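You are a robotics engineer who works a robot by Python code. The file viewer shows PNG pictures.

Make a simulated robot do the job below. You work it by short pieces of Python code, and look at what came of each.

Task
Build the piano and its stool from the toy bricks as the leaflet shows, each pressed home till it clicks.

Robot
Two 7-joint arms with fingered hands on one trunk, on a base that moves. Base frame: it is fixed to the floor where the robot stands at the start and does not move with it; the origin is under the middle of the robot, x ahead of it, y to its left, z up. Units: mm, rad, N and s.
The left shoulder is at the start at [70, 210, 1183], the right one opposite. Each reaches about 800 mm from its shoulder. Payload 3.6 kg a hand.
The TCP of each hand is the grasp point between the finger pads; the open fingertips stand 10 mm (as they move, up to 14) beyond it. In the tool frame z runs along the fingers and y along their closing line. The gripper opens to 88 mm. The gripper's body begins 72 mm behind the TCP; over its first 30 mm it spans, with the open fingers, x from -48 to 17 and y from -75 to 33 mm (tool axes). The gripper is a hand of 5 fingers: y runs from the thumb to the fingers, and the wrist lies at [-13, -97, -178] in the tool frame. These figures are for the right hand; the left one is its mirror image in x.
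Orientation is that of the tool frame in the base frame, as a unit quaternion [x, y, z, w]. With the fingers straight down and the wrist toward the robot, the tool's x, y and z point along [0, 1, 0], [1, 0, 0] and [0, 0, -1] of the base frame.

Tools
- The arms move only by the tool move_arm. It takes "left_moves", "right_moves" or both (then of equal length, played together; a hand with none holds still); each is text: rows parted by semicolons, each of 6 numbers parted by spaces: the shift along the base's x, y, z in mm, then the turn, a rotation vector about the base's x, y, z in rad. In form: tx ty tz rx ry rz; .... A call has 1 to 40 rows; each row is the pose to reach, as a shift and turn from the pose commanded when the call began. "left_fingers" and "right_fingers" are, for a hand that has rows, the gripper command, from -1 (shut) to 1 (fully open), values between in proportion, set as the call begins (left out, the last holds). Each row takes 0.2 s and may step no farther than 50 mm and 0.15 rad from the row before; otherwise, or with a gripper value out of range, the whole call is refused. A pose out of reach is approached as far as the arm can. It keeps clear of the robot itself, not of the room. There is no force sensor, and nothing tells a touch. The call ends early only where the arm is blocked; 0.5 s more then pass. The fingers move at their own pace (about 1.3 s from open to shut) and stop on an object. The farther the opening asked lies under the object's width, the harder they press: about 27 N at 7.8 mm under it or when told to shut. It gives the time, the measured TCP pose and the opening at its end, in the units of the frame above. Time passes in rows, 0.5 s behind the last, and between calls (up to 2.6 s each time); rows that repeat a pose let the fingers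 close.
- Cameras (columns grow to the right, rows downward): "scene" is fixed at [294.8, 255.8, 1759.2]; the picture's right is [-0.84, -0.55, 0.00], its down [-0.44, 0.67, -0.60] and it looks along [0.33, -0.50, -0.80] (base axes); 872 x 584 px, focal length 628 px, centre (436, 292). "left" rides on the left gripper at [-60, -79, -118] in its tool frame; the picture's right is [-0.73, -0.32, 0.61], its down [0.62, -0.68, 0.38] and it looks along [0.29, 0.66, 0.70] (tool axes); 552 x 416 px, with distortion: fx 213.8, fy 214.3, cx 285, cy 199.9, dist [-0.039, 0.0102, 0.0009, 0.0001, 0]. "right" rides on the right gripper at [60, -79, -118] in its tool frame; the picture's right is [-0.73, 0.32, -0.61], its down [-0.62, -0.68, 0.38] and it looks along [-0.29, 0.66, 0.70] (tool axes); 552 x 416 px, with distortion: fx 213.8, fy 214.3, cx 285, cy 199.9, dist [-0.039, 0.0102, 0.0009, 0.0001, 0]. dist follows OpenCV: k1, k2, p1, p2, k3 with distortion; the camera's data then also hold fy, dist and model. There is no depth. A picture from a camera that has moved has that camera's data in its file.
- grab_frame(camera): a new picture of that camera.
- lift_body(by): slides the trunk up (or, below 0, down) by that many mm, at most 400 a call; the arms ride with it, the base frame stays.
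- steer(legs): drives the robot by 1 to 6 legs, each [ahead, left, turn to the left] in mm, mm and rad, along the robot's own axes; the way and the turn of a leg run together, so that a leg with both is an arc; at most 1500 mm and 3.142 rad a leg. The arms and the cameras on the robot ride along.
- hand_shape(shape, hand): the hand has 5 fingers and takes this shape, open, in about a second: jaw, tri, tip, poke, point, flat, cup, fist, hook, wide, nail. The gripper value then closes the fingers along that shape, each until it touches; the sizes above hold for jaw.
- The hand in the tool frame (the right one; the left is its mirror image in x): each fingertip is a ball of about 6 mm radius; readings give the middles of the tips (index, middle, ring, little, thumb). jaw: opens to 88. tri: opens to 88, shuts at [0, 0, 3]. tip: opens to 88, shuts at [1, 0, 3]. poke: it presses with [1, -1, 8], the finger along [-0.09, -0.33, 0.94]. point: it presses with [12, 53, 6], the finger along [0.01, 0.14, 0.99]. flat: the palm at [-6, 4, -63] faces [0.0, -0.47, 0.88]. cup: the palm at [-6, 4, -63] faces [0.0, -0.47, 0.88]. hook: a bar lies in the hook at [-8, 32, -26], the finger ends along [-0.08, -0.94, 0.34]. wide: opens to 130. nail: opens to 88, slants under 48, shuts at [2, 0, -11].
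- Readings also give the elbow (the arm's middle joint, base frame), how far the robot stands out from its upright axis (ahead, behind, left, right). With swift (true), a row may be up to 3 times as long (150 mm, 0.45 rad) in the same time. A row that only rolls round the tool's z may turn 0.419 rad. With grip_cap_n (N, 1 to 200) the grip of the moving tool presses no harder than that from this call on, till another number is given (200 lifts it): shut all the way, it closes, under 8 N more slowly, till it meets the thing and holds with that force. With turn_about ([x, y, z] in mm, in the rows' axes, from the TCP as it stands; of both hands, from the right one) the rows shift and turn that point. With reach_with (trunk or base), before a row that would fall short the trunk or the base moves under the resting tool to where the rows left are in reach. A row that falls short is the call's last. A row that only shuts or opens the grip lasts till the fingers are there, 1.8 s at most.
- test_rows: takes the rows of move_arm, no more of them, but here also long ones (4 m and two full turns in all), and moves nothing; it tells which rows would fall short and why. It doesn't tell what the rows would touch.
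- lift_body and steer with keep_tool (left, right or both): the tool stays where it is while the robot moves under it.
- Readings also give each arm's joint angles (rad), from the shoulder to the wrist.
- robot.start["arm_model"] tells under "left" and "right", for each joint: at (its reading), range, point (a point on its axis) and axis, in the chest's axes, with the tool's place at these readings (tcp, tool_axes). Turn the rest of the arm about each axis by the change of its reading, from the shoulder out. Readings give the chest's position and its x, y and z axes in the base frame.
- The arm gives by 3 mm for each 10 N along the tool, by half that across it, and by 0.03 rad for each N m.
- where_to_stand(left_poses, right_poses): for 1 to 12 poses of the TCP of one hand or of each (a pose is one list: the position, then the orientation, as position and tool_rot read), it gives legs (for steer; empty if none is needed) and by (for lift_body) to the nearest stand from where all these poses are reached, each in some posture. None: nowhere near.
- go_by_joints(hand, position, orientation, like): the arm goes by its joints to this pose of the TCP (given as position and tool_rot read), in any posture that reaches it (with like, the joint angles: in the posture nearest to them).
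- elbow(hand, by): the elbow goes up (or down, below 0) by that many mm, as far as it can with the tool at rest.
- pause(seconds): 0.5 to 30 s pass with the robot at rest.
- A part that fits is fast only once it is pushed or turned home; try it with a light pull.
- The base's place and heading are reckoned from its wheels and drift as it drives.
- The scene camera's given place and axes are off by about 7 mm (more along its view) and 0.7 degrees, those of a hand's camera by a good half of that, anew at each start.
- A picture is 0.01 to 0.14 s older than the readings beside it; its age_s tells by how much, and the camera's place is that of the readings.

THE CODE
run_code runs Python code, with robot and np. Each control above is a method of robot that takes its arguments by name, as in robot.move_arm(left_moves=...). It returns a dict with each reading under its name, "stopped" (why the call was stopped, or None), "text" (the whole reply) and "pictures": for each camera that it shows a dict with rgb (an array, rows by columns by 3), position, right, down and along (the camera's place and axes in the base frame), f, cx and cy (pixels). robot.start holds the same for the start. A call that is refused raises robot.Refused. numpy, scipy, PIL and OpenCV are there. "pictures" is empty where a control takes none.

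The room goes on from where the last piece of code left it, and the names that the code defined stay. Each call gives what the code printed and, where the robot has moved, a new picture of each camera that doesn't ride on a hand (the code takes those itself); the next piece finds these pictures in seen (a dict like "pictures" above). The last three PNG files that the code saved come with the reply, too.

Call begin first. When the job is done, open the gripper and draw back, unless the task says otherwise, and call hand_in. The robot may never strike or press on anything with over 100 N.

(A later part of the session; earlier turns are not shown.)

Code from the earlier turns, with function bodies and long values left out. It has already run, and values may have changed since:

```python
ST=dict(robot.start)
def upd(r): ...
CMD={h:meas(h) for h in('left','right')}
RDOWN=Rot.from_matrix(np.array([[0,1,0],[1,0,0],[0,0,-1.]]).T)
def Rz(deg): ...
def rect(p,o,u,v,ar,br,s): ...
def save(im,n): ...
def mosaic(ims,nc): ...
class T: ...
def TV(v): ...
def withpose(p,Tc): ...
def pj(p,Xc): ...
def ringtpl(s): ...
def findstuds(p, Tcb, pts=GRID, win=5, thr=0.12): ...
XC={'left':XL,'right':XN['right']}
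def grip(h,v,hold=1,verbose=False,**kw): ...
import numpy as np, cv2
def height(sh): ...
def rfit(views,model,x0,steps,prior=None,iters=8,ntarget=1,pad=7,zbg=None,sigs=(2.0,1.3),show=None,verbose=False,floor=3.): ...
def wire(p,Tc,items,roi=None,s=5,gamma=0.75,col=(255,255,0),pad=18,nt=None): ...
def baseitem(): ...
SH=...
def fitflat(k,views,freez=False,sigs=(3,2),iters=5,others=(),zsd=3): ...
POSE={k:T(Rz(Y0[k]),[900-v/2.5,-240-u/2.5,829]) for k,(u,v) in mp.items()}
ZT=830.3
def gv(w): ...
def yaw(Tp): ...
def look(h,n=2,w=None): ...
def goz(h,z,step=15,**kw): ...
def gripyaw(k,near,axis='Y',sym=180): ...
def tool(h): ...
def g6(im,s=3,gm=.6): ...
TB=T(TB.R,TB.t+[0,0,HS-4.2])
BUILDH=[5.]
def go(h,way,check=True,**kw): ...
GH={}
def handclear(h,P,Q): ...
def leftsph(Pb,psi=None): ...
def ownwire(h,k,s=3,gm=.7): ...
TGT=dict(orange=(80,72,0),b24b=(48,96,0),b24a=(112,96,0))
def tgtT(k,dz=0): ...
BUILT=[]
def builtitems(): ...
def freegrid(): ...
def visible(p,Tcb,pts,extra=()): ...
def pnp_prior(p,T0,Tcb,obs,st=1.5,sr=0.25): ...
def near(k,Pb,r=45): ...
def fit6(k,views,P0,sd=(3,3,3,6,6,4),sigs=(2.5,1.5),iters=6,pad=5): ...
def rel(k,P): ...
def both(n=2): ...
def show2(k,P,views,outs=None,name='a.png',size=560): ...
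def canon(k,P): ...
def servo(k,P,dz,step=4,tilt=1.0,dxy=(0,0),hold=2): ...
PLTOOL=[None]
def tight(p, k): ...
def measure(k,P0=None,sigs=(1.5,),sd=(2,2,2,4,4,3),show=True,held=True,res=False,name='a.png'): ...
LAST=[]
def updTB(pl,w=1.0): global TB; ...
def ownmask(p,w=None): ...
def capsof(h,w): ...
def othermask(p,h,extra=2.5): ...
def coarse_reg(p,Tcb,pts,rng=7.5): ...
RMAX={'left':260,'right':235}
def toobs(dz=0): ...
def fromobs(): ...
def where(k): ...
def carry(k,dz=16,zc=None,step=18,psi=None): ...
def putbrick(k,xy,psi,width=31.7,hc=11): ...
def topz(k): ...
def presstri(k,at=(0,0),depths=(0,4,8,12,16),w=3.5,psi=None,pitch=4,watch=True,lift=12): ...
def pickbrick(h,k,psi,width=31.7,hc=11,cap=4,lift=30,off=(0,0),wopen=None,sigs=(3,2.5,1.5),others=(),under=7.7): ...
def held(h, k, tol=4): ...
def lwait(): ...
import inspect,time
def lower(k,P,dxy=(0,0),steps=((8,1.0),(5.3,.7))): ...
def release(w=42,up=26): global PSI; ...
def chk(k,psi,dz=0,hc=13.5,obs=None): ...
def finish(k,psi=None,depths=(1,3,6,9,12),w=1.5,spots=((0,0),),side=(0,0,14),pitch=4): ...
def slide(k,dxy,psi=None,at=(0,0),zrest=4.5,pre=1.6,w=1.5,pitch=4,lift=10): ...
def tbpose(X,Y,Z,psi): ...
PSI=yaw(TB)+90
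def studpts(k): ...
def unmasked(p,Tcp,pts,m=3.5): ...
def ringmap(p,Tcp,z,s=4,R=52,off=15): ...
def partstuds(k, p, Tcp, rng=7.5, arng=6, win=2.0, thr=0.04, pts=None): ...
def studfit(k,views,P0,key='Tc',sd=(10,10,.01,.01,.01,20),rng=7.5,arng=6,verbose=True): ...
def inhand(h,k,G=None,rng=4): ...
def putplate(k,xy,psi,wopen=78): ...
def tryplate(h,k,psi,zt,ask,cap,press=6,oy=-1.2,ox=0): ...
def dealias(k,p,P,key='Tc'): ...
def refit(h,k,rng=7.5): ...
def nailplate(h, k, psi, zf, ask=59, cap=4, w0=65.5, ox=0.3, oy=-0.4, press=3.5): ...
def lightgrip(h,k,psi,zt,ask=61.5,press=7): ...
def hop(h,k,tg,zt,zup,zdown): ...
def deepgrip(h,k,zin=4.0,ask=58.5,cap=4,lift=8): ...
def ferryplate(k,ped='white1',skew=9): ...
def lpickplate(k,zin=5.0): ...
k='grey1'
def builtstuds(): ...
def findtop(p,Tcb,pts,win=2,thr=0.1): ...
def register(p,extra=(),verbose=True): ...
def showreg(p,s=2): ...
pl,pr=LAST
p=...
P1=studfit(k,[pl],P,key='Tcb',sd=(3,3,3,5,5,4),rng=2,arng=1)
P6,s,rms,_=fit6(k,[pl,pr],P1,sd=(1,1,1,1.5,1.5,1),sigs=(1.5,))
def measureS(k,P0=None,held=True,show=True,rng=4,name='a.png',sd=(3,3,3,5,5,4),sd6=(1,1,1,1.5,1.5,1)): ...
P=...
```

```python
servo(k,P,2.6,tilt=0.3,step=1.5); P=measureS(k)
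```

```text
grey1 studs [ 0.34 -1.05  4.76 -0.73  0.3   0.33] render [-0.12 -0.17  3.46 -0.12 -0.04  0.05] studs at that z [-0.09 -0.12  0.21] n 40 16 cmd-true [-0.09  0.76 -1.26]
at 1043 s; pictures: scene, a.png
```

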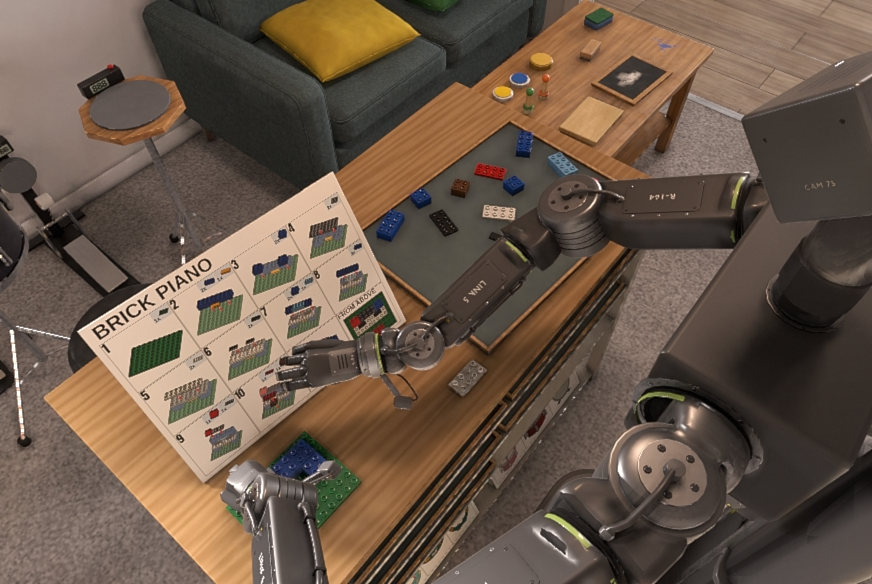

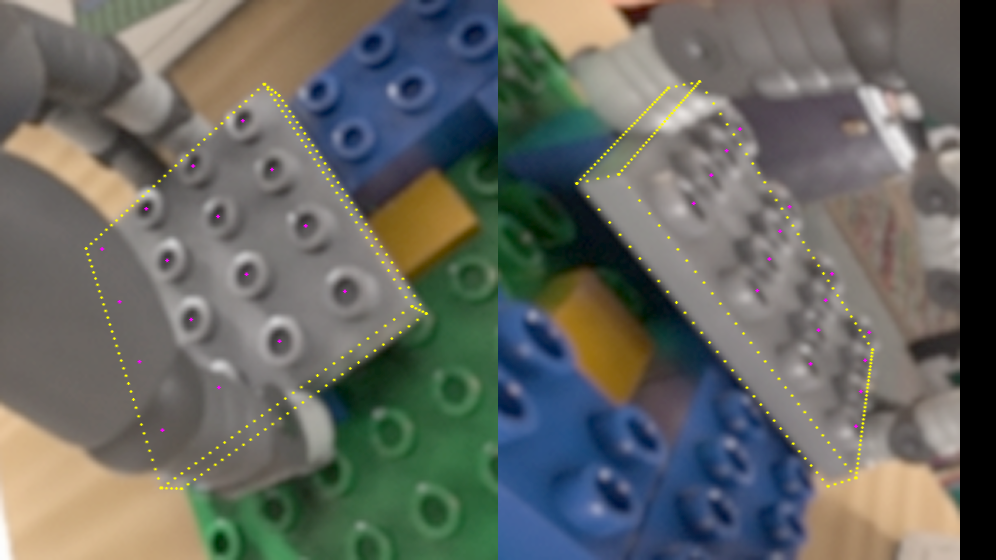

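```python
release(w=74,up=22)
ims=presstri(k,at=(0,0),depths=(0,3,6,9,12,15),w=1.5)
save(mosaic(ims,3),'e.png')
go('left',[(CMD['left'][0]+[0,30,14],None)],hold=1,verbose=False)
P=measureS(k,P0=tgtT(k,1.0),held=False,sd6=(1,1,2,2,2,1))
```

```text
grey1 (0, 0) d0: z+3.4 F11 | d3: z+1.5 F15 | d6: z+1.9 F26 | d9: z+0.8 F33 | d12: z+0.4 F41 | d15: z+0.1 F50 | w 1.7 idx [-6.8  8.4  3.7] mid [8.7 7.4 2.3] th [ 1.1 -7.2  3.2]
grey1 studs [-0.06 -0.21  1.44  2.14  1.74  0.04] render [-0.17 -0.03  0.78  1.95  1.93  0.1 ] studs at that z [-0.19  0.09  0.1 ] n 36 15 cmd-true [-0.23 -1.42 -0.99]
at 1061 s; pictures: scene, e.png, a.png
```

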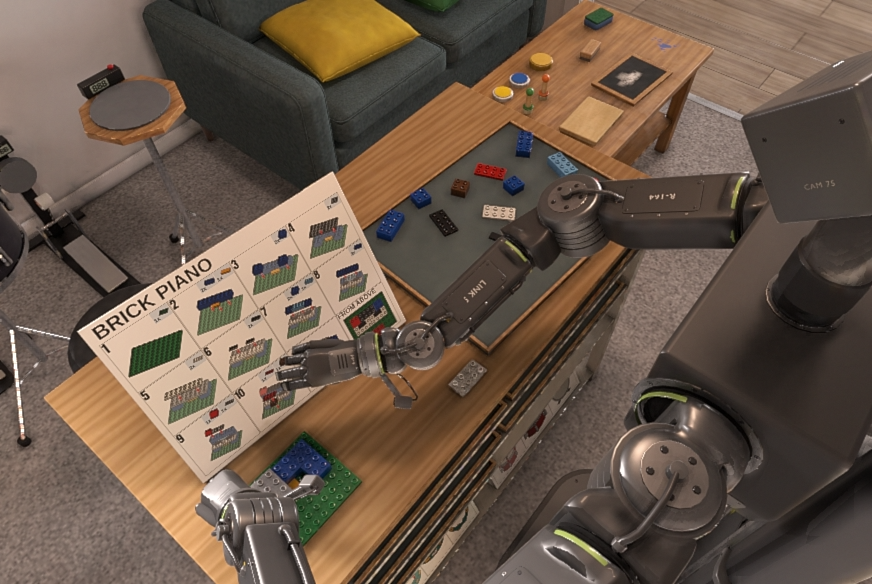

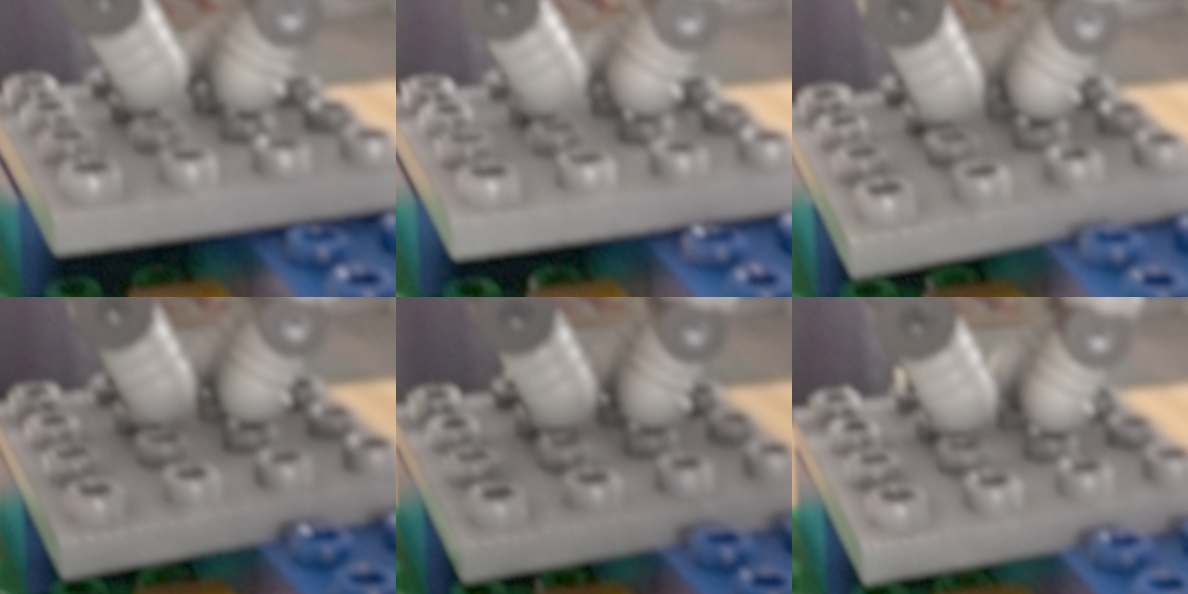

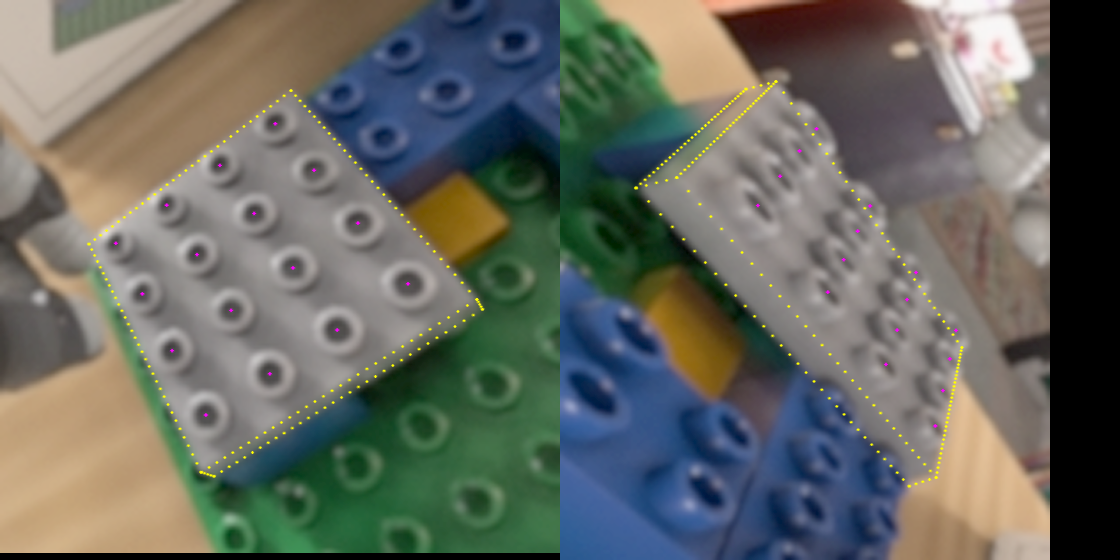

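```python
updTB(LAST[0]); PSI=yaw(TB)+90
ims=presstri(k,at=(-16,15),depths=(0,4,8,12),w=1.5)
ims+=presstri(k,at=(16,15),depths=(4,9),w=1.5)
ims+=presstri(k,at=(-16,-16),depths=(4,9),w=1.5)
save(mosaic(ims,4),'e.png')
go('left',[(TB(np.array([15,80,60.])),None)],hold=1,verbose=False)
P=measureS(k,P0=tgtT(k,0.3),held=False,sd6=(1,1,2,2,2,1))
```

```text
grey1 (-16, 15) d0: z+1.3 F4 | d4: z+0.8 F16 | d8: z-1.5 F22 | d12: z-2.5 F32 | w 3.1 idx [-6.9  4.8  2. ] mid [6.8 7.2 3.9] th [ 0.5 -5.1  2.5]
grey1 (16, 15) d4: z-0.0 F13 | d9: z-1.3 F26 | w 4.6 idx [-6.9  7.1  2.5] mid [7.5 6.9 3.5] th [ 1.5 -7.4  1.8]
grey1 (-16, -16) d4: z-1.1 F10 | d9: z-1.5 F25 | w 0.4 idx [-6.9  7.1  2.5] mid [7.5 6.9 3.5] th [ 1.8 -6.6  2.8]
grey1 studs [-0.02 -0.45  0.75  0.04 -0.31  0.  ] render [-0.07 -0.15 -0.29 -0.08 -0.35  0.01] studs at that z [-0.14  0.09 -0.  ] n 36 17 cmd-true [ 3.69  0.92 -1.44]
at 1085 s; pictures: scene, e.png, a.png
```

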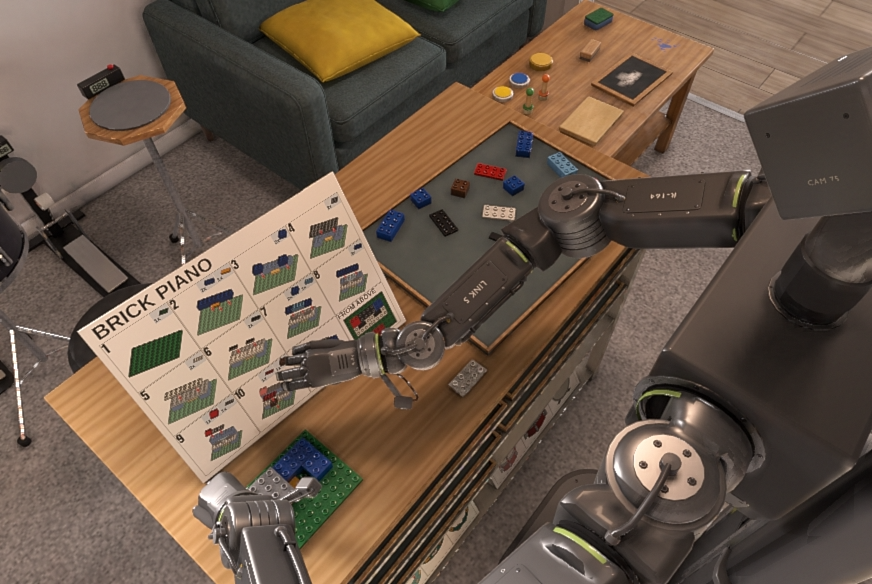

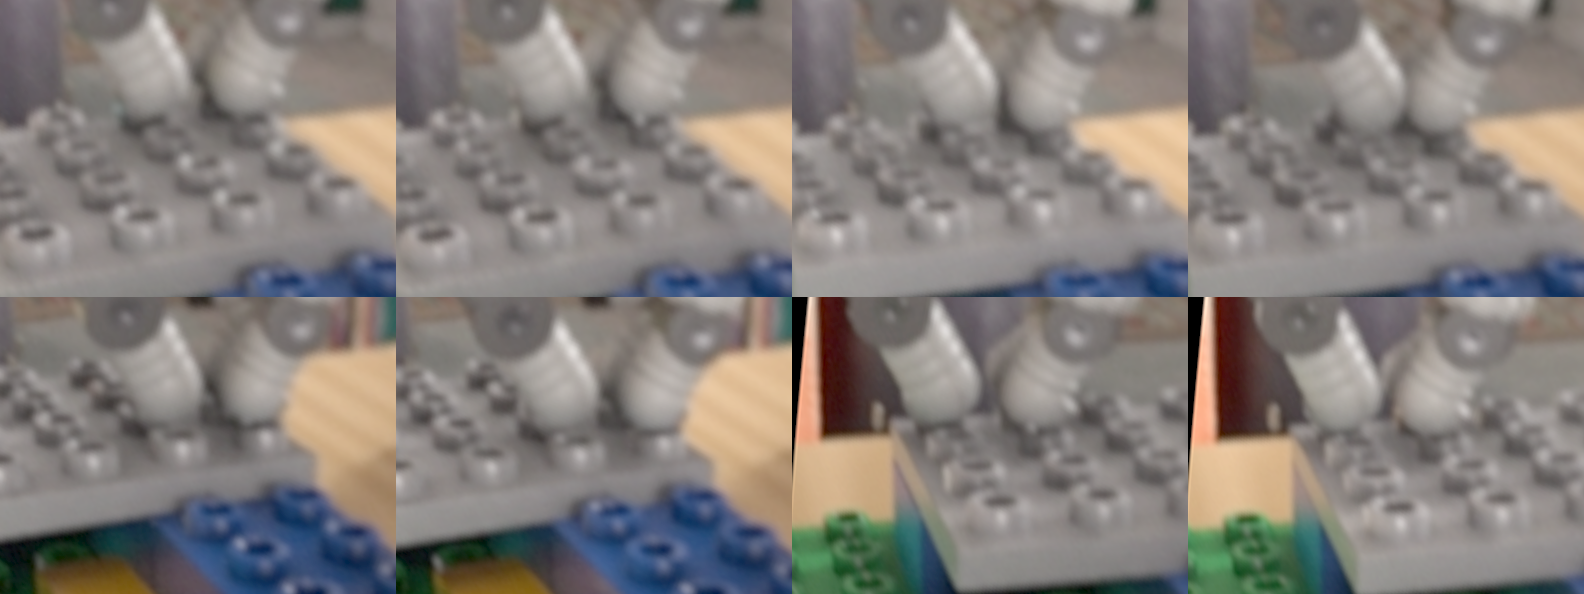

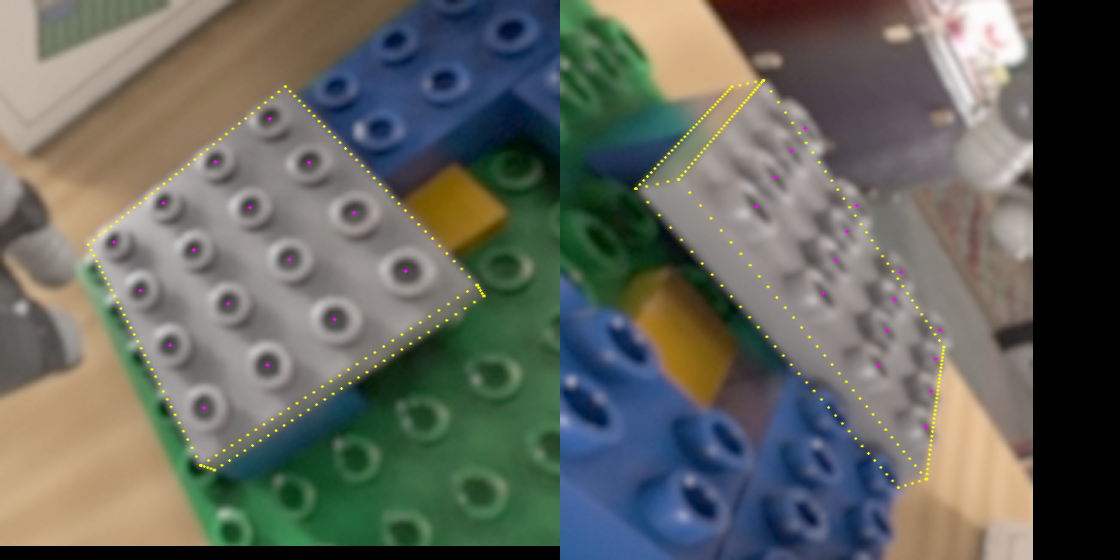

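```python
BUILT.append('grey1'); updTB(LAST[0]); PSI=yaw(TB)+90; BUILDH[0]=31; print(TB)
lwait(); fromobs()
h='right'; k2='grey2'
go(h,[((600,-450,900),Rz(10)*RDOWN),((POSE['t1'].t[0]-5,POSE['t1'].t[1]-18,868),Rz(8)*RDOWN)],step=35,hold=2,fingers=gv(76),verbose=False)
p=look(h); fitflat('t1',[p],sigs=(3,2,1.2))
go(h,[(np.r_[CMD[h][0][:2],880],None),(np.r_[POSE[k2].t[:2]+[0,-15],875],Rz(10)*RDOWN)],step=30,hold=2,verbose=False)
p=refit(h,k2); print(POSE[k2])
save(wire(p,p['Tc'],[(SH[k2],POSE[k2])],s=3,gamma=.7,pad=70),'e.png')
```

```text
T(t=[595.56 205.36 828.2 ], ypr=[-95.78   0.     0.  ])
t1 T(t=[ 648.   -478.26  830.3 ], ypr=[4.68 0.   0.  ]) d [-0.86  0.77  0.5 ] sd [0.42 0.3  1.2 ] rms [1.6]
grey2 studs [16] score [np.float32(0.45)] px 0.18 d [ 0. -0. -0.  0.  0. -0.]
T(t=[ 574.5  -617.31  830.3 ], ypr=[10.37  0.    0.  ])
at 1095 s; pictures: scene, e.png
```

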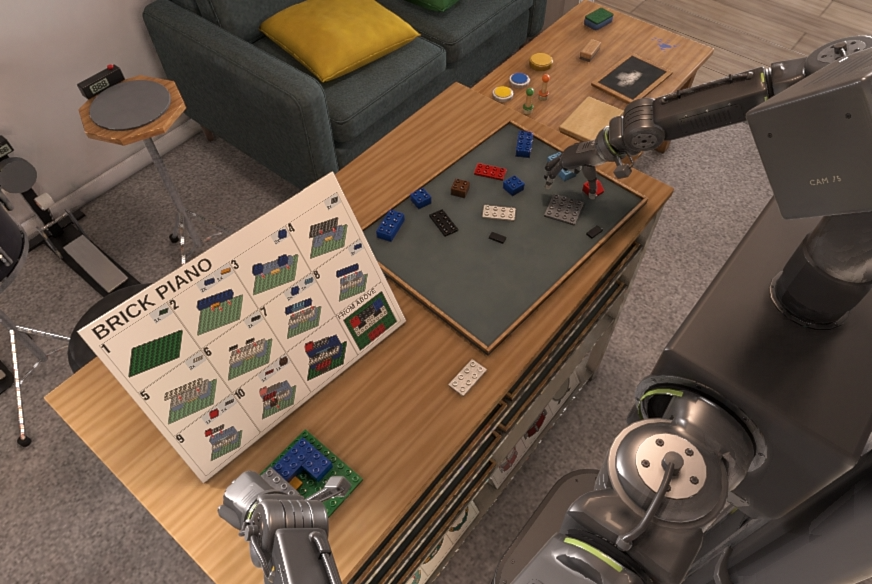

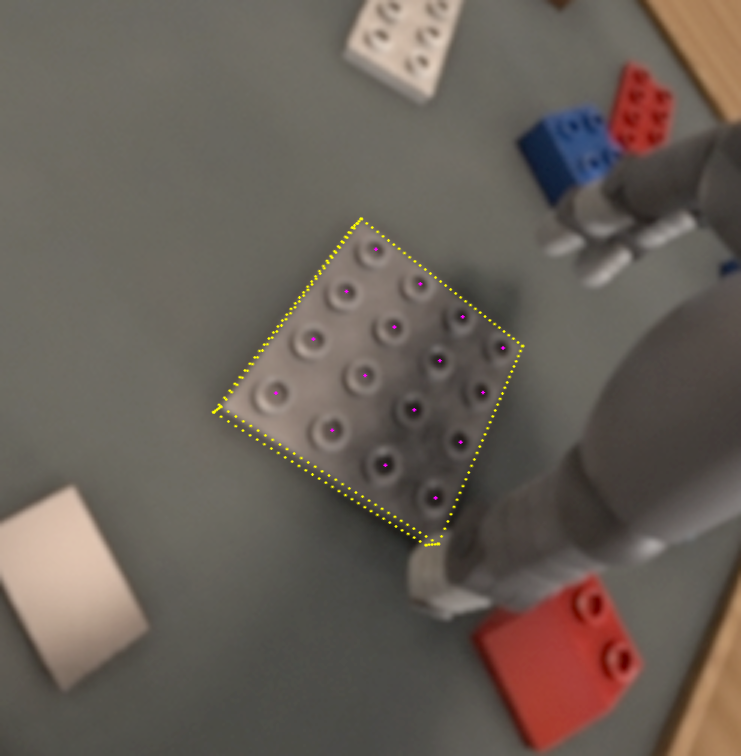

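```python
lightgrip(h,k2,10,837.3,ask=60.5)
for xy in((573,-553),(572,-492)):
    go(h,[(np.r_[CMD[h][0][:2],839.5],None),(np.r_[xy,839.5],None),(np.r_[xy,836],None),(np.r_[xy,831],None)],step=10,verbose=False)
goz(h,839,step=4,hold=1,verbose=False); G,p=inhand(h,k2); Pn=tool(h)*G; Pn,ch=dealias(k2,p,Pn); POSE[k2]=T(Rz(yaw(Pn)),np.r_[Pn.t[:2],ZT])
save(wire(p,p['Tc'],[(SH[k2],Pn)],s=3,gamma=.7,pad=70),'e.png')
if not ch and abs(G.t[0])<3 and abs(G.t[1])<3:
    goz(h,830.3,step=3,verbose=False); GH[h]=G
    hop(h,k2,POSE['t1'].t[:2]+[0,1.5],837.3,848,843.5)
    G,p=inhand(h,k2); save(wire(p,p['Tc'],[(SH[k2],tool(h)*G)],s=3,gamma=.7,pad=60),'a.png')
```

```text
grey2 studs [14] score [np.float32(0.47)] px 0.26 d [-0. -0. -0.  0.  0.  0.]
w 59.2 idx [ 7.7 35.7  2.1] mid [-8.7 36.   2.3] th [ -0.6 -39.2   2.3]
t  in tool [ 0.38 -0.47  8.01] world T(t=[ 571.47 -491.71  830.99], ypr=[10.61  0.31  1.07]) | w 60.0 idx [ 6.9 35.4  2.6] mid [-6.5 36.1  2.7] th [ -0.6 -39.2   2.3]
t  in tool [ 0.53 -0.22  7.46] world T(t=[ 648.22 -476.58  836.04], ypr=[10.3   0.1   0.56]) | w 59.9 idx [ 6.9 35.4  2.6] mid [-8.3 35.9  2.2] th [ -0.6 -39.2   2.3]
at 1111 s; pictures: scene, e.png, a.png
```

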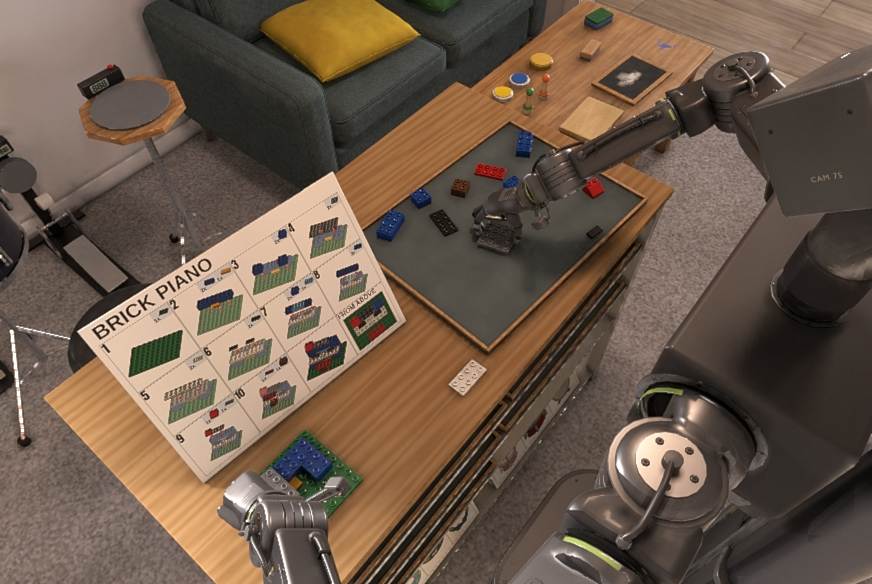

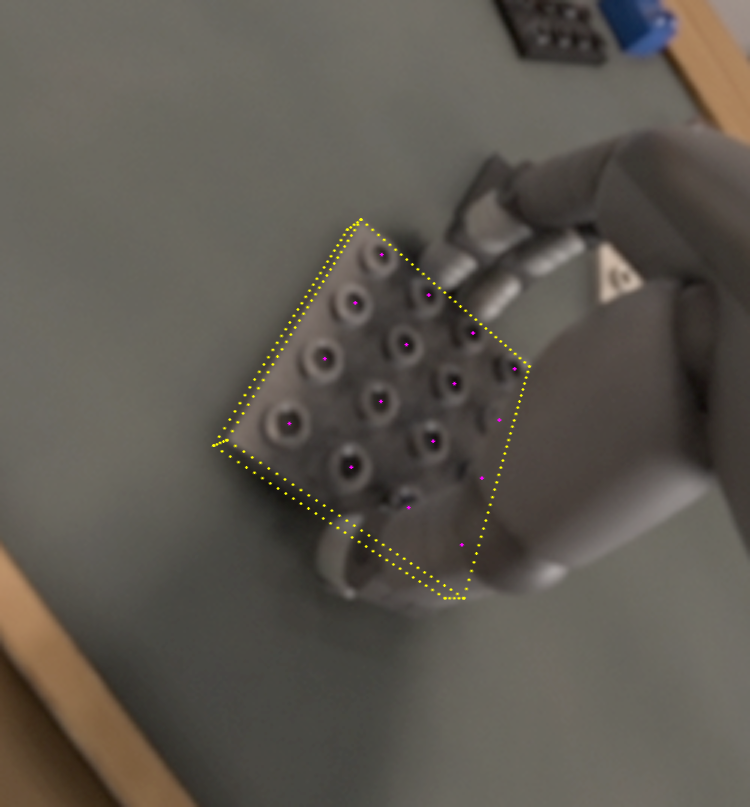

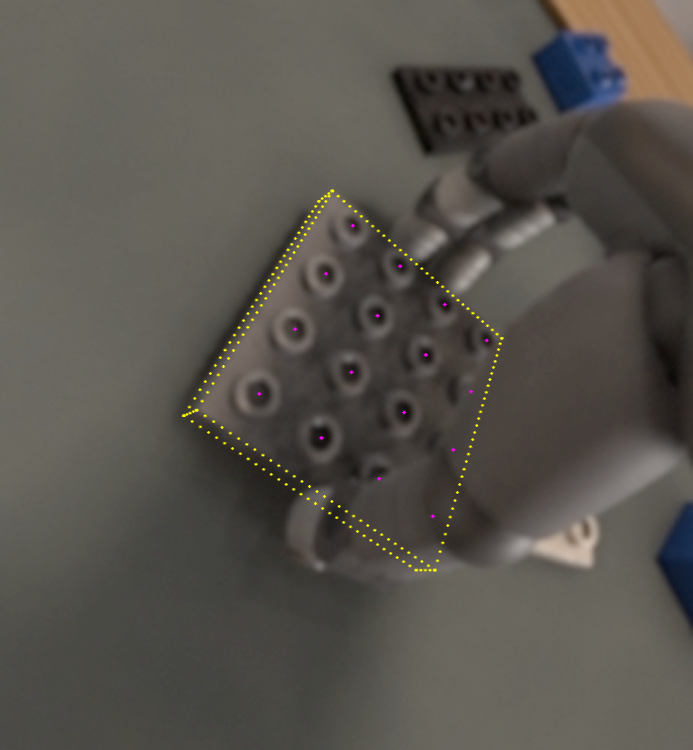

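```python
grip(h,gv(70),hold=3); G,p=inhand(h,k2,G); POSE[k2]=tool(h)*G
p=deepgrip(h,k2,lift=6)
assert abs(GH[h].t[2]-4)<1.5
save(ferryplate(k2),'a.png')
```

```text
t  in tool [ 0.45 -0.3   7.  ] world T(t=[ 648.16 -476.67  836.5 ], ypr=[10.51  0.12  0.58]) | w 68.4 idx [ 6.7 41.   3.3] mid [-7.4 40.9  3.6] th [ -0.1 -42.3   1.8]
t  in tool [ 0.31 -0.38  3.42] world T(t=[ 648.02 -476.38  843.08], ypr=[10.89  0.41  1.96]) | w 58.9 idx [ 6.5 34.6  3.2] mid [-7.6 35.   2.6] th [ -0.2 -37.4   1.5]
t  in tool [ 0.58 -0.34  3.05] world T(t=[ 537.49 -189.16  839.75], ypr=[3.35 0.23 2.44]) | w 57.8 idx [ 6.5 34.6  3.2] mid [-6.2 35.8  3. ] th [ -0.2 -37.4   1.5]
right at [ 537.3 -190.   834.1] err [-0.56 -0.28 -1.25] rot err [-0.16 -0.    0.02] w 57.8 t 1123.8
t  in tool [0.14 0.01 1.65] world T(t=[ 537.86 -189.57  833.69], ypr=[3.58 0.1  0.35]) | w 73.5 idx [ 6.3 44.6  2.8] mid [-7.6 42.2  3.4] th [  0.4 -44.6   1.9]
at 1129 s; pictures: scene, a.png
```

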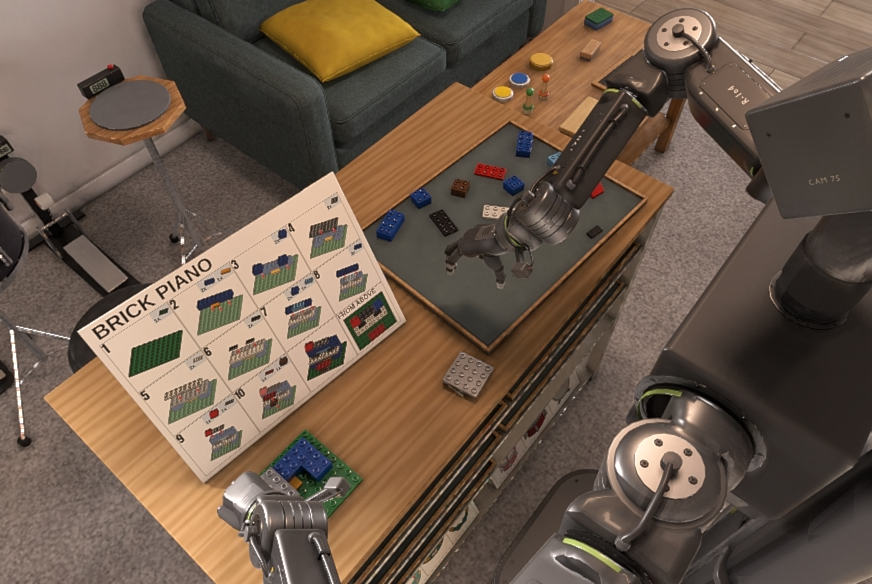

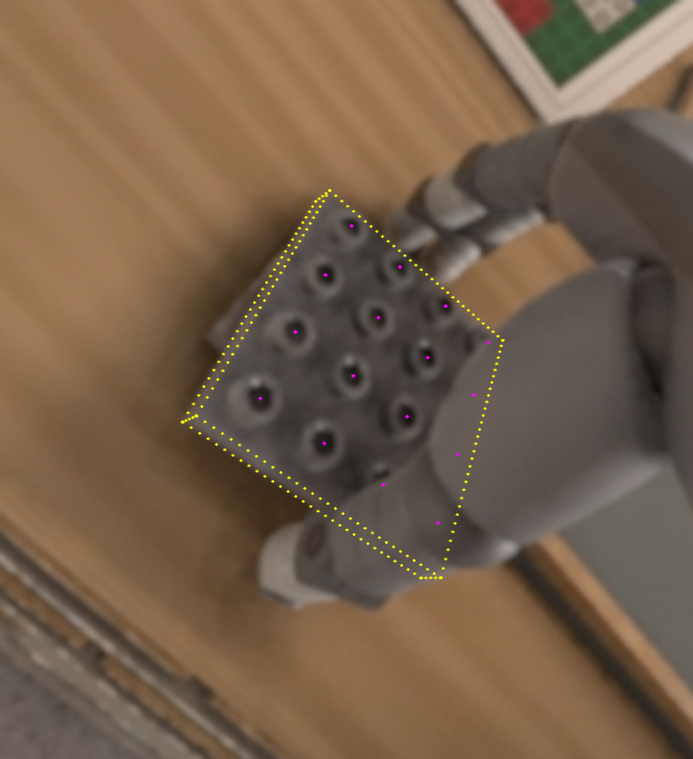

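```python
k='grey2'; POSE[k]=T(Rz(yaw(POSE[k])),np.r_[POSE[k].t[:2],832.4])
p=lpickplate(k)
save(wire(p,p['Tc'],[(SH[k],tool('left')*GH['left'])],s=3,gamma=.7,pad=60),'e.png')
go('left',[(np.r_[CMD['left'][0][:2],885],None)],step=8,verbose=False)
carry(k,dz=16,psi=PSI,step=14); toobs(16)
P=measureS(k)
```

```text
grey2 studs [12] score [np.float32(0.4)] px 0.1 d [-0. -0.  0.  0. -0.  0.]
t  in tool [ 1.36 -1.5  25.46] world T(t=[ 536.28 -188.31  832.94], ypr=[ 3.31 -0.03  0.01]) | w 78.5 idx [-6.6 45.7  3.8] mid [ 7.6 44.8  2.9] th [ -0.4 -45.9   1.6]
t  in tool [-0.95  1.68  6.53] world T(t=[ 538.31 -189.15  841.41], ypr=[ 3.8  -0.03 -0.26]) | w 61.6 idx [-6.4 37.3  3.4] mid [ 6.  36.5  2.8] th [ -0.6 -35.2   2.9]
grey2 studs [-0.28  0.99 17.54 -0.4  -0.29 -0.25] render [-0.3   1.37 17.18 -0.05 -1.66 -0.58] studs at that z [-0.06  1.16 -0.55] n 33 9 cmd-true [ 0.21 -1.17 -1.12]
at 1153 s; pictures: scene, e.png, a.png
```

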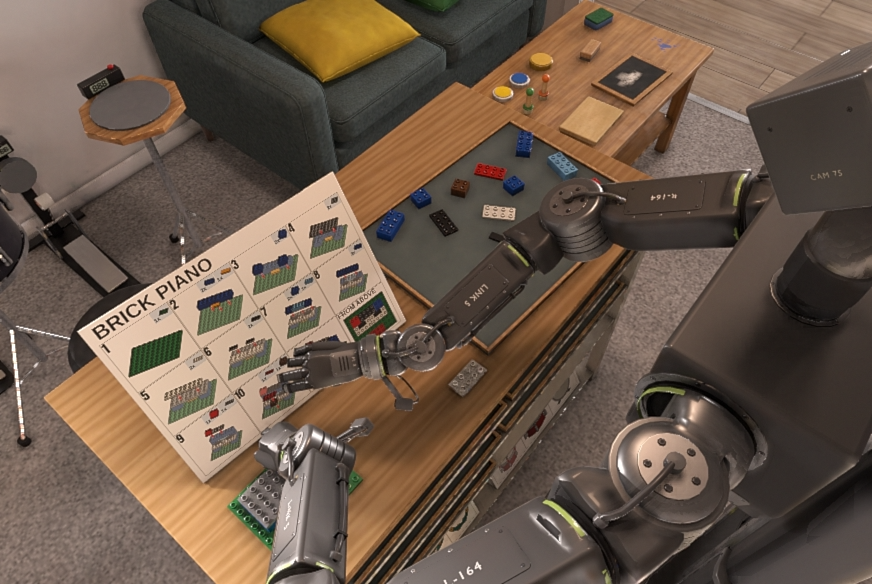

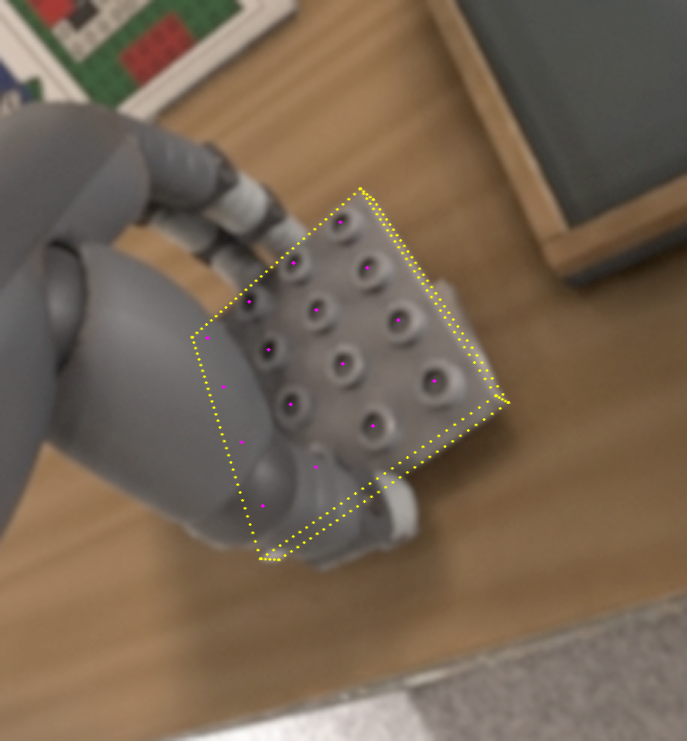

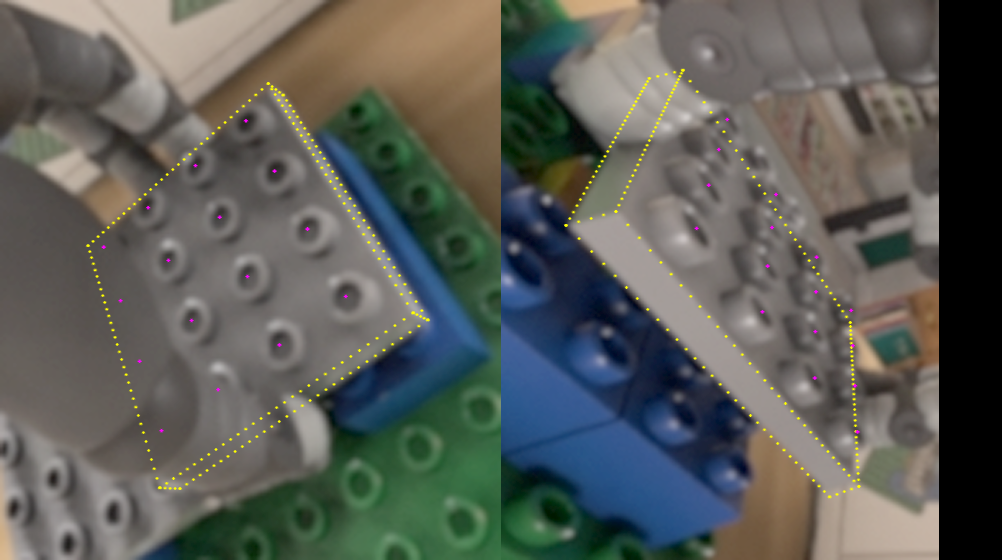

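```python
for dz,t,dx in((10,.6,.8),(7.5,.4,.7),(5.5,.3,.4)):
    servo(k,P,dz,tilt=t,dxy=(dx,0)); P=measureS(k,show=False)
show2(k,P,LAST)
```

```text
grey2 studs [ 0.34 -0.74  9.86 -0.31  0.66  0.29] render [ 0.51 -0.75 10.14  0.16 -0.77 -0.13] studs at that z [ 0.82 -0.94 -0.06] n 31 3 cmd-true [ 0.51 -0.61 -0.74]
grey2 studs [ 0.86  0.06  6.43 -0.47  1.2   0.37] render [ 0.75 -0.45  5.99  0.19 -0.11 -0.2 ] studs at that z [1.01 0.36 0.04] n 31 1 cmd-true [-0.   -0.54  0.  ]
grey2 studs [ 0.29  0.36  6.3  -0.4   1.15  0.35] render [ 0.21 -0.19  5.92  0.21 -0.17 -0.22] studs at that z [0.47 0.62 0.02] n 31 1 cmd-true [ 0.07 -0.74 -0.42]
at 1155 s; pictures: scene, a.png
```

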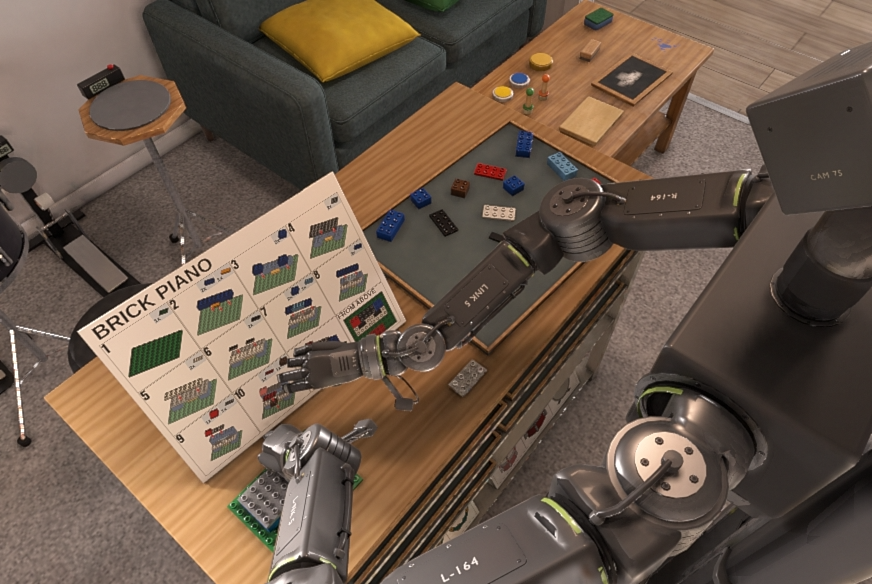

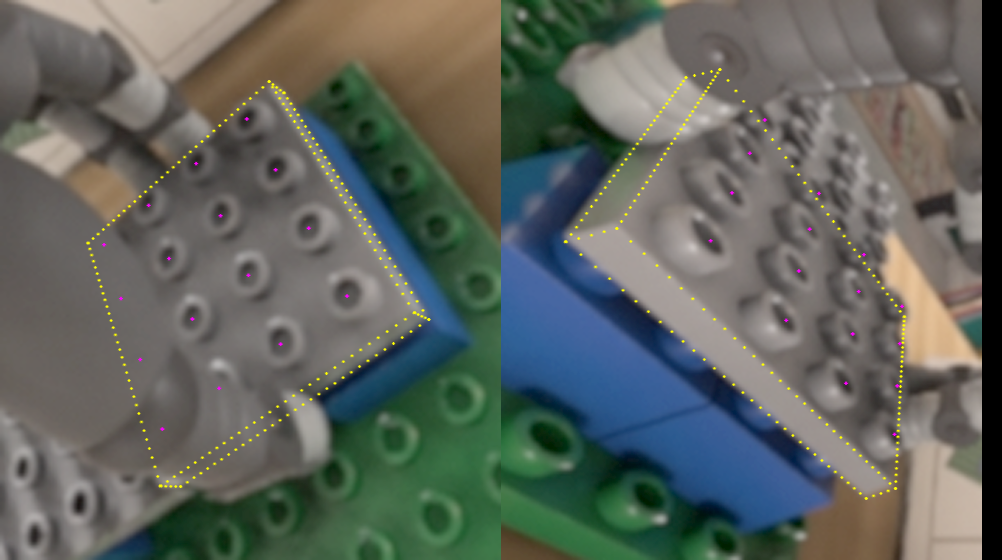

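```python
def regrender(p,extra=(),targets=None,T0=None,sigs=(2.2,1.5),verbose=True,show=False):
    T0=T0 or p['Tcb']
    if targets is None:
        d=[np.linalg.norm(np.array(TGT[b])-T0.t) for b in BUILT]; targets=[BUILT[i] for i in np.argsort(d)[:3]]
    items=[(SH[b],tgtT(b)) for b in targets]; ctx=[(SH[b],tgtT(b)) for b in BUILT if b not in targets]+list(extra)+[baseitem()]
    model=lambda x,i:(T(t=x[:3])*T0,items+ctx)
    x,s,rms,outs=rfit([p],model,np.zeros(3),[.4,.4,.4],prior=(np.zeros(3),[1.5,1.5,1.5]),sigs=sigs,iters=4,ntarget=len(items),pad=4)
    if verbose: print('  regrender',targets,x,s,rms)
    p['Tcb']=T(t=x)*T0
    if show: save(wire(p,p['Tcb'],items,s=3.5,gamma=.65),'e.png')
pl,pr=LAST; t0=time.time()
print(pr['Tcb'],TB.inv()*pr['Tc'])
regrender(pr,[(SH[k],P)],['b22b','b24a'],show=True); print(time.time()-t0)
P6,s,rms,_=fit6(k,[pl,pr],P,sd=(1,1,1,1.5,1.5,1),sigs=(1.5,)); print(rel(k,P6))
P2=studfit(k,[pl],P6,key='Tcb',sd=(2,2,.05,.1,.1,2),rng=1.5,arng=1); print(rel(k,P2))
```

```text
T(t=[245.44  11.45  95.31], ypr=[ 13.57 -69.06 -66.06]) T(t=[245.44  11.45  95.31], ypr=[ 13.57 -69.06 -66.06])
  regrender ['b22b', 'b24a'] [1.51 0.22 0.76] [0.17 0.09 0.13] [7.4]
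16.251550674438477
[ 0.34  0.42  6.05  0.19  0.24 -0.15]
grey2 studs [9] score [np.float32(0.49)] px 0.18 d [ 0.06  0.17 -0.   -0.02  0.02  0.26]
[0.4  0.59 6.05 0.18 0.26 0.1 ]
at 1155 s; pictures: e.png
```

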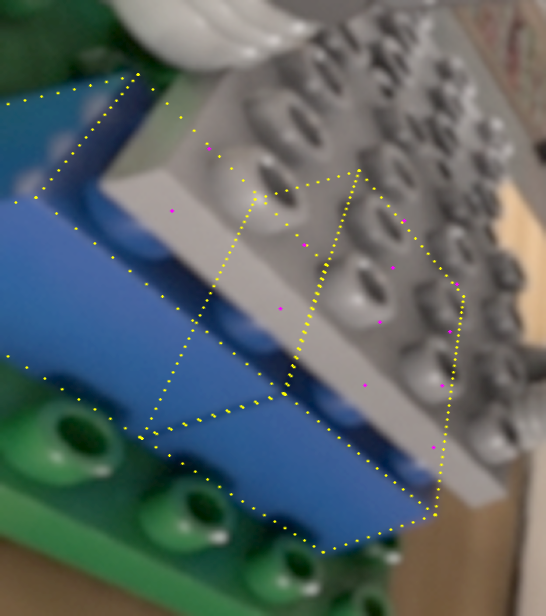

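```python
RT=[['b22b','b24a']]
def regboth(k,Pg):
    pl,pr=both()
    for p in(pl,pr): register(p,[(SH[k],Pg)],verbose=False)
    if len(pr['obs'])<8:
        T0=pl['Tcb']*pl['Tc'].inv()*pr['Tc']; T0=T((TB.inv()*pr['Tc']).q,T0.t) if not RCACHE else RCACHE[0]*pr['Tc']
        regrender(pr,[(SH[k],Pg)],RT[0],T0=T0,sigs=(1.5,) if RCACHE else (2.2,1.5),verbose=False)
    RCACHE[:]=[pr['Tcb']*pr['Tc'].inv()]
    PLTOOL[0]=pl['Tcb']*XC['left'].inv(); return pl,pr
RCACHE=[pr['Tcb']*pr['Tc'].inv()]
def measureS(k,P0=None,held=True,show=True,rng=4,name='a.png',sd=(3,3,3,5,5,4),sd6=(1,1,1,1.5,1.5,1)):
    pl,pr=regboth(k,P0 or TB.inv()*tool('left')*GH['left'])
    if P0 is None: P0=PLTOOL[0]*GH['left']
    P1=studfit(k,[pl],P0,key='Tcb',sd=sd,rng=rng,arng=4,verbose=False)
    for p in(pl,pr): tight(p,k)
    P,s,rms,_=fit6(k,[pl,pr],P1,sd=sd6,sigs=(1.5,))
    P2=studfit(k,[pl],P,key='Tcb',sd=(2,2,.05,.1,.1,2),rng=1.5,arng=1,verbose=False)
    print(k,'studs',rel(k,P1),'render',rel(k,P),'studs at that z',rel(k,P2)[[0,1,5]],'n',len(pl['obs']),len(pr['obs']),'cmd-true',(TB.inv()*tool('left')).t-PLTOOL[0].t)
    P=P*TV((P.inv()*P2).vec()*0.5)
    if held: GH['left']=PLTOOL[0].inv()*P
    if show: show2(k,P,[pl,pr],None,name)
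    LAST[:]=[pl,pr]; return P
def measure(k,P0=None,sigs=(1.5,),sd=(2,2,2,4,4,3),show=True,held=True,res=False,name='a.png'):
    pl,pr=regboth(k,P0 or TB.inv()*tool('left')*GH['left'])
    for p in(pl,pr): tight(p,k)
    if P0 is None: P0=PLTOOL[0]*GH['left']
    P,s,rms,outs=fit6(k,[pl,pr],P0,sd=sd,sigs=sigs)
    dv=(TB.inv()*tool('left')).t-PLTOOL[0].t
    print(k,'off',rel(k,P),'sd',s,'rms',rms,'studs',len(pl['obs']),len(pr['obs']),'cmd-true',dv)
    if held: GH['left']=PLTOOL[0].inv()*P
    if show: show2(k,P,[pl,pr],outs if res else None,name)
    LAST[:]=[pl,pr]; return P
_toobs=toobs
def toobs(dz=0):
    RCACHE[:]=[]; _toobs(dz)
P=P6*TV((P6.inv()*P2).vec()*0.5)
servo(k,P,5.4,tilt=.3,dxy=(0.15,0)); P=measureS(k,show=False)
servo(k,P,2.6,tilt=0.3,step=1.5,dxy=(0.05,0)); P=measureS(k)
```

```text
grey2 studs [ 0.33  0.34  6.31 -0.47  1.19  0.36] render [ 0.38  0.51  5.92  0.18  0.25 -0.15] studs at that z [0.39 0.66 0.1 ] n 31 1 cmd-true [-0.17 -1.28 -1.  ]
grey2 studs [-0.11 -0.05  3.88 -0.4   0.72  0.14] render [-0.14  0.2   3.25  0.15 -0.25 -0.37] studs at that z [-0.12  0.4  -0.11] n 31 2 cmd-true [-0.23 -1.13 -1.26]
at 1157 s; pictures: scene, a.png
```

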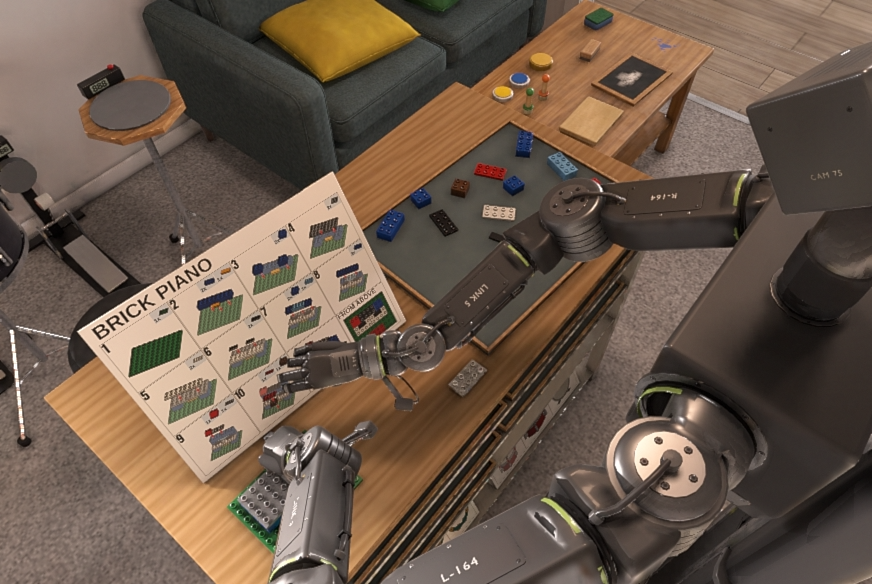

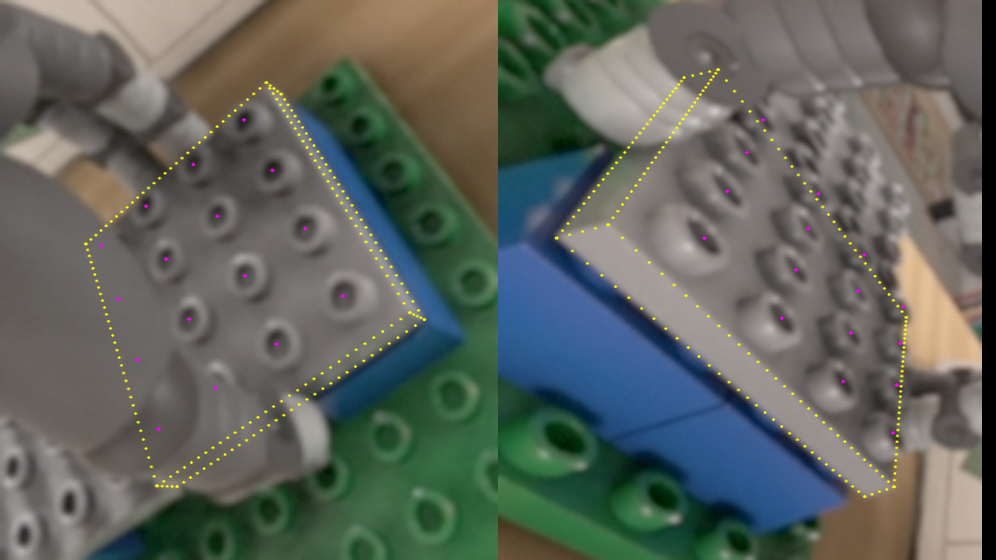

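```python
def retb():
    global PSI
    p=look('left'); register(p,verbose=False)
    if len(p['obs'])>=10: updTB(p); PSI=yaw(TB)+90
    return p
release(w=74,up=22)
ims=presstri(k,at=(0,0),depths=(0,4,8,11),w=1.5); retb()
ims+=presstri(k,at=(16,15),depths=(3,8,12),w=1.5); retb()
ims+=presstri(k,at=(-16,15),depths=(4,9),w=1.5); retb()
ims+=presstri(k,at=(16,-16),depths=(4,9),w=1.5); retb()
save(mosaic(ims,4),'e.png'); print(TB)
go('left',[(TB(np.array([80,80,60.])),None)],hold=1,verbose=False)
RCACHE[:]=[]
P=measureS(k,P0=tgtT(k,0.3),held=False,sd6=(1,1,2,2,2,1))
```

```text
grey2 (0, 0) d0: z+3.0 F10 | d4: z+1.2 F17 | d8: z+1.3 F31 | d11: z-1.4 F32 | w 4.1 idx [-6.8  6.   3.3] mid [6.4 7.2 2.6] th [ 0.9 -7.8  2. ]
grey2 (16, 15) d3: z+2.6 F19 | d8: z-0.9 F24 | d12: z-2.3 F32 | w 0.7 idx [-7.6  6.8  3.9] mid [7.3 6.  2.5] th [ 1.  -4.7  2.3]
grey2 (-16, 15) d4: z-1.0 F10 | d9: z-0.2 F29 | w 3.6 idx [-7.5  7.   3.1] mid [6.7 7.4 3.1] th [ 1.3 -7.5  2.1]
grey2 (16, -16) d4: z+0.1 F14 | d9: z-0.8 F27 | w 3.3 idx [-6.7  6.9  3.1] mid [6.7 7.4 3.1] th [ 1.2 -8.1  1.7]
T(t=[594.59 204.84 828.2 ], ypr=[-96.21   0.     0.  ])
grey2 studs [-0.05 -0.12  0.32  0.55 -0.01 -0.01] render [ 0.22  0.02 -0.06  1.01 -1.09 -0.21] studs at that z [ 0.09  0.16 -0.32] n 41 6 cmd-true [-1.17  0.76 -0.68]
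at 1197 s; pictures: scene, e.png, a.png
```

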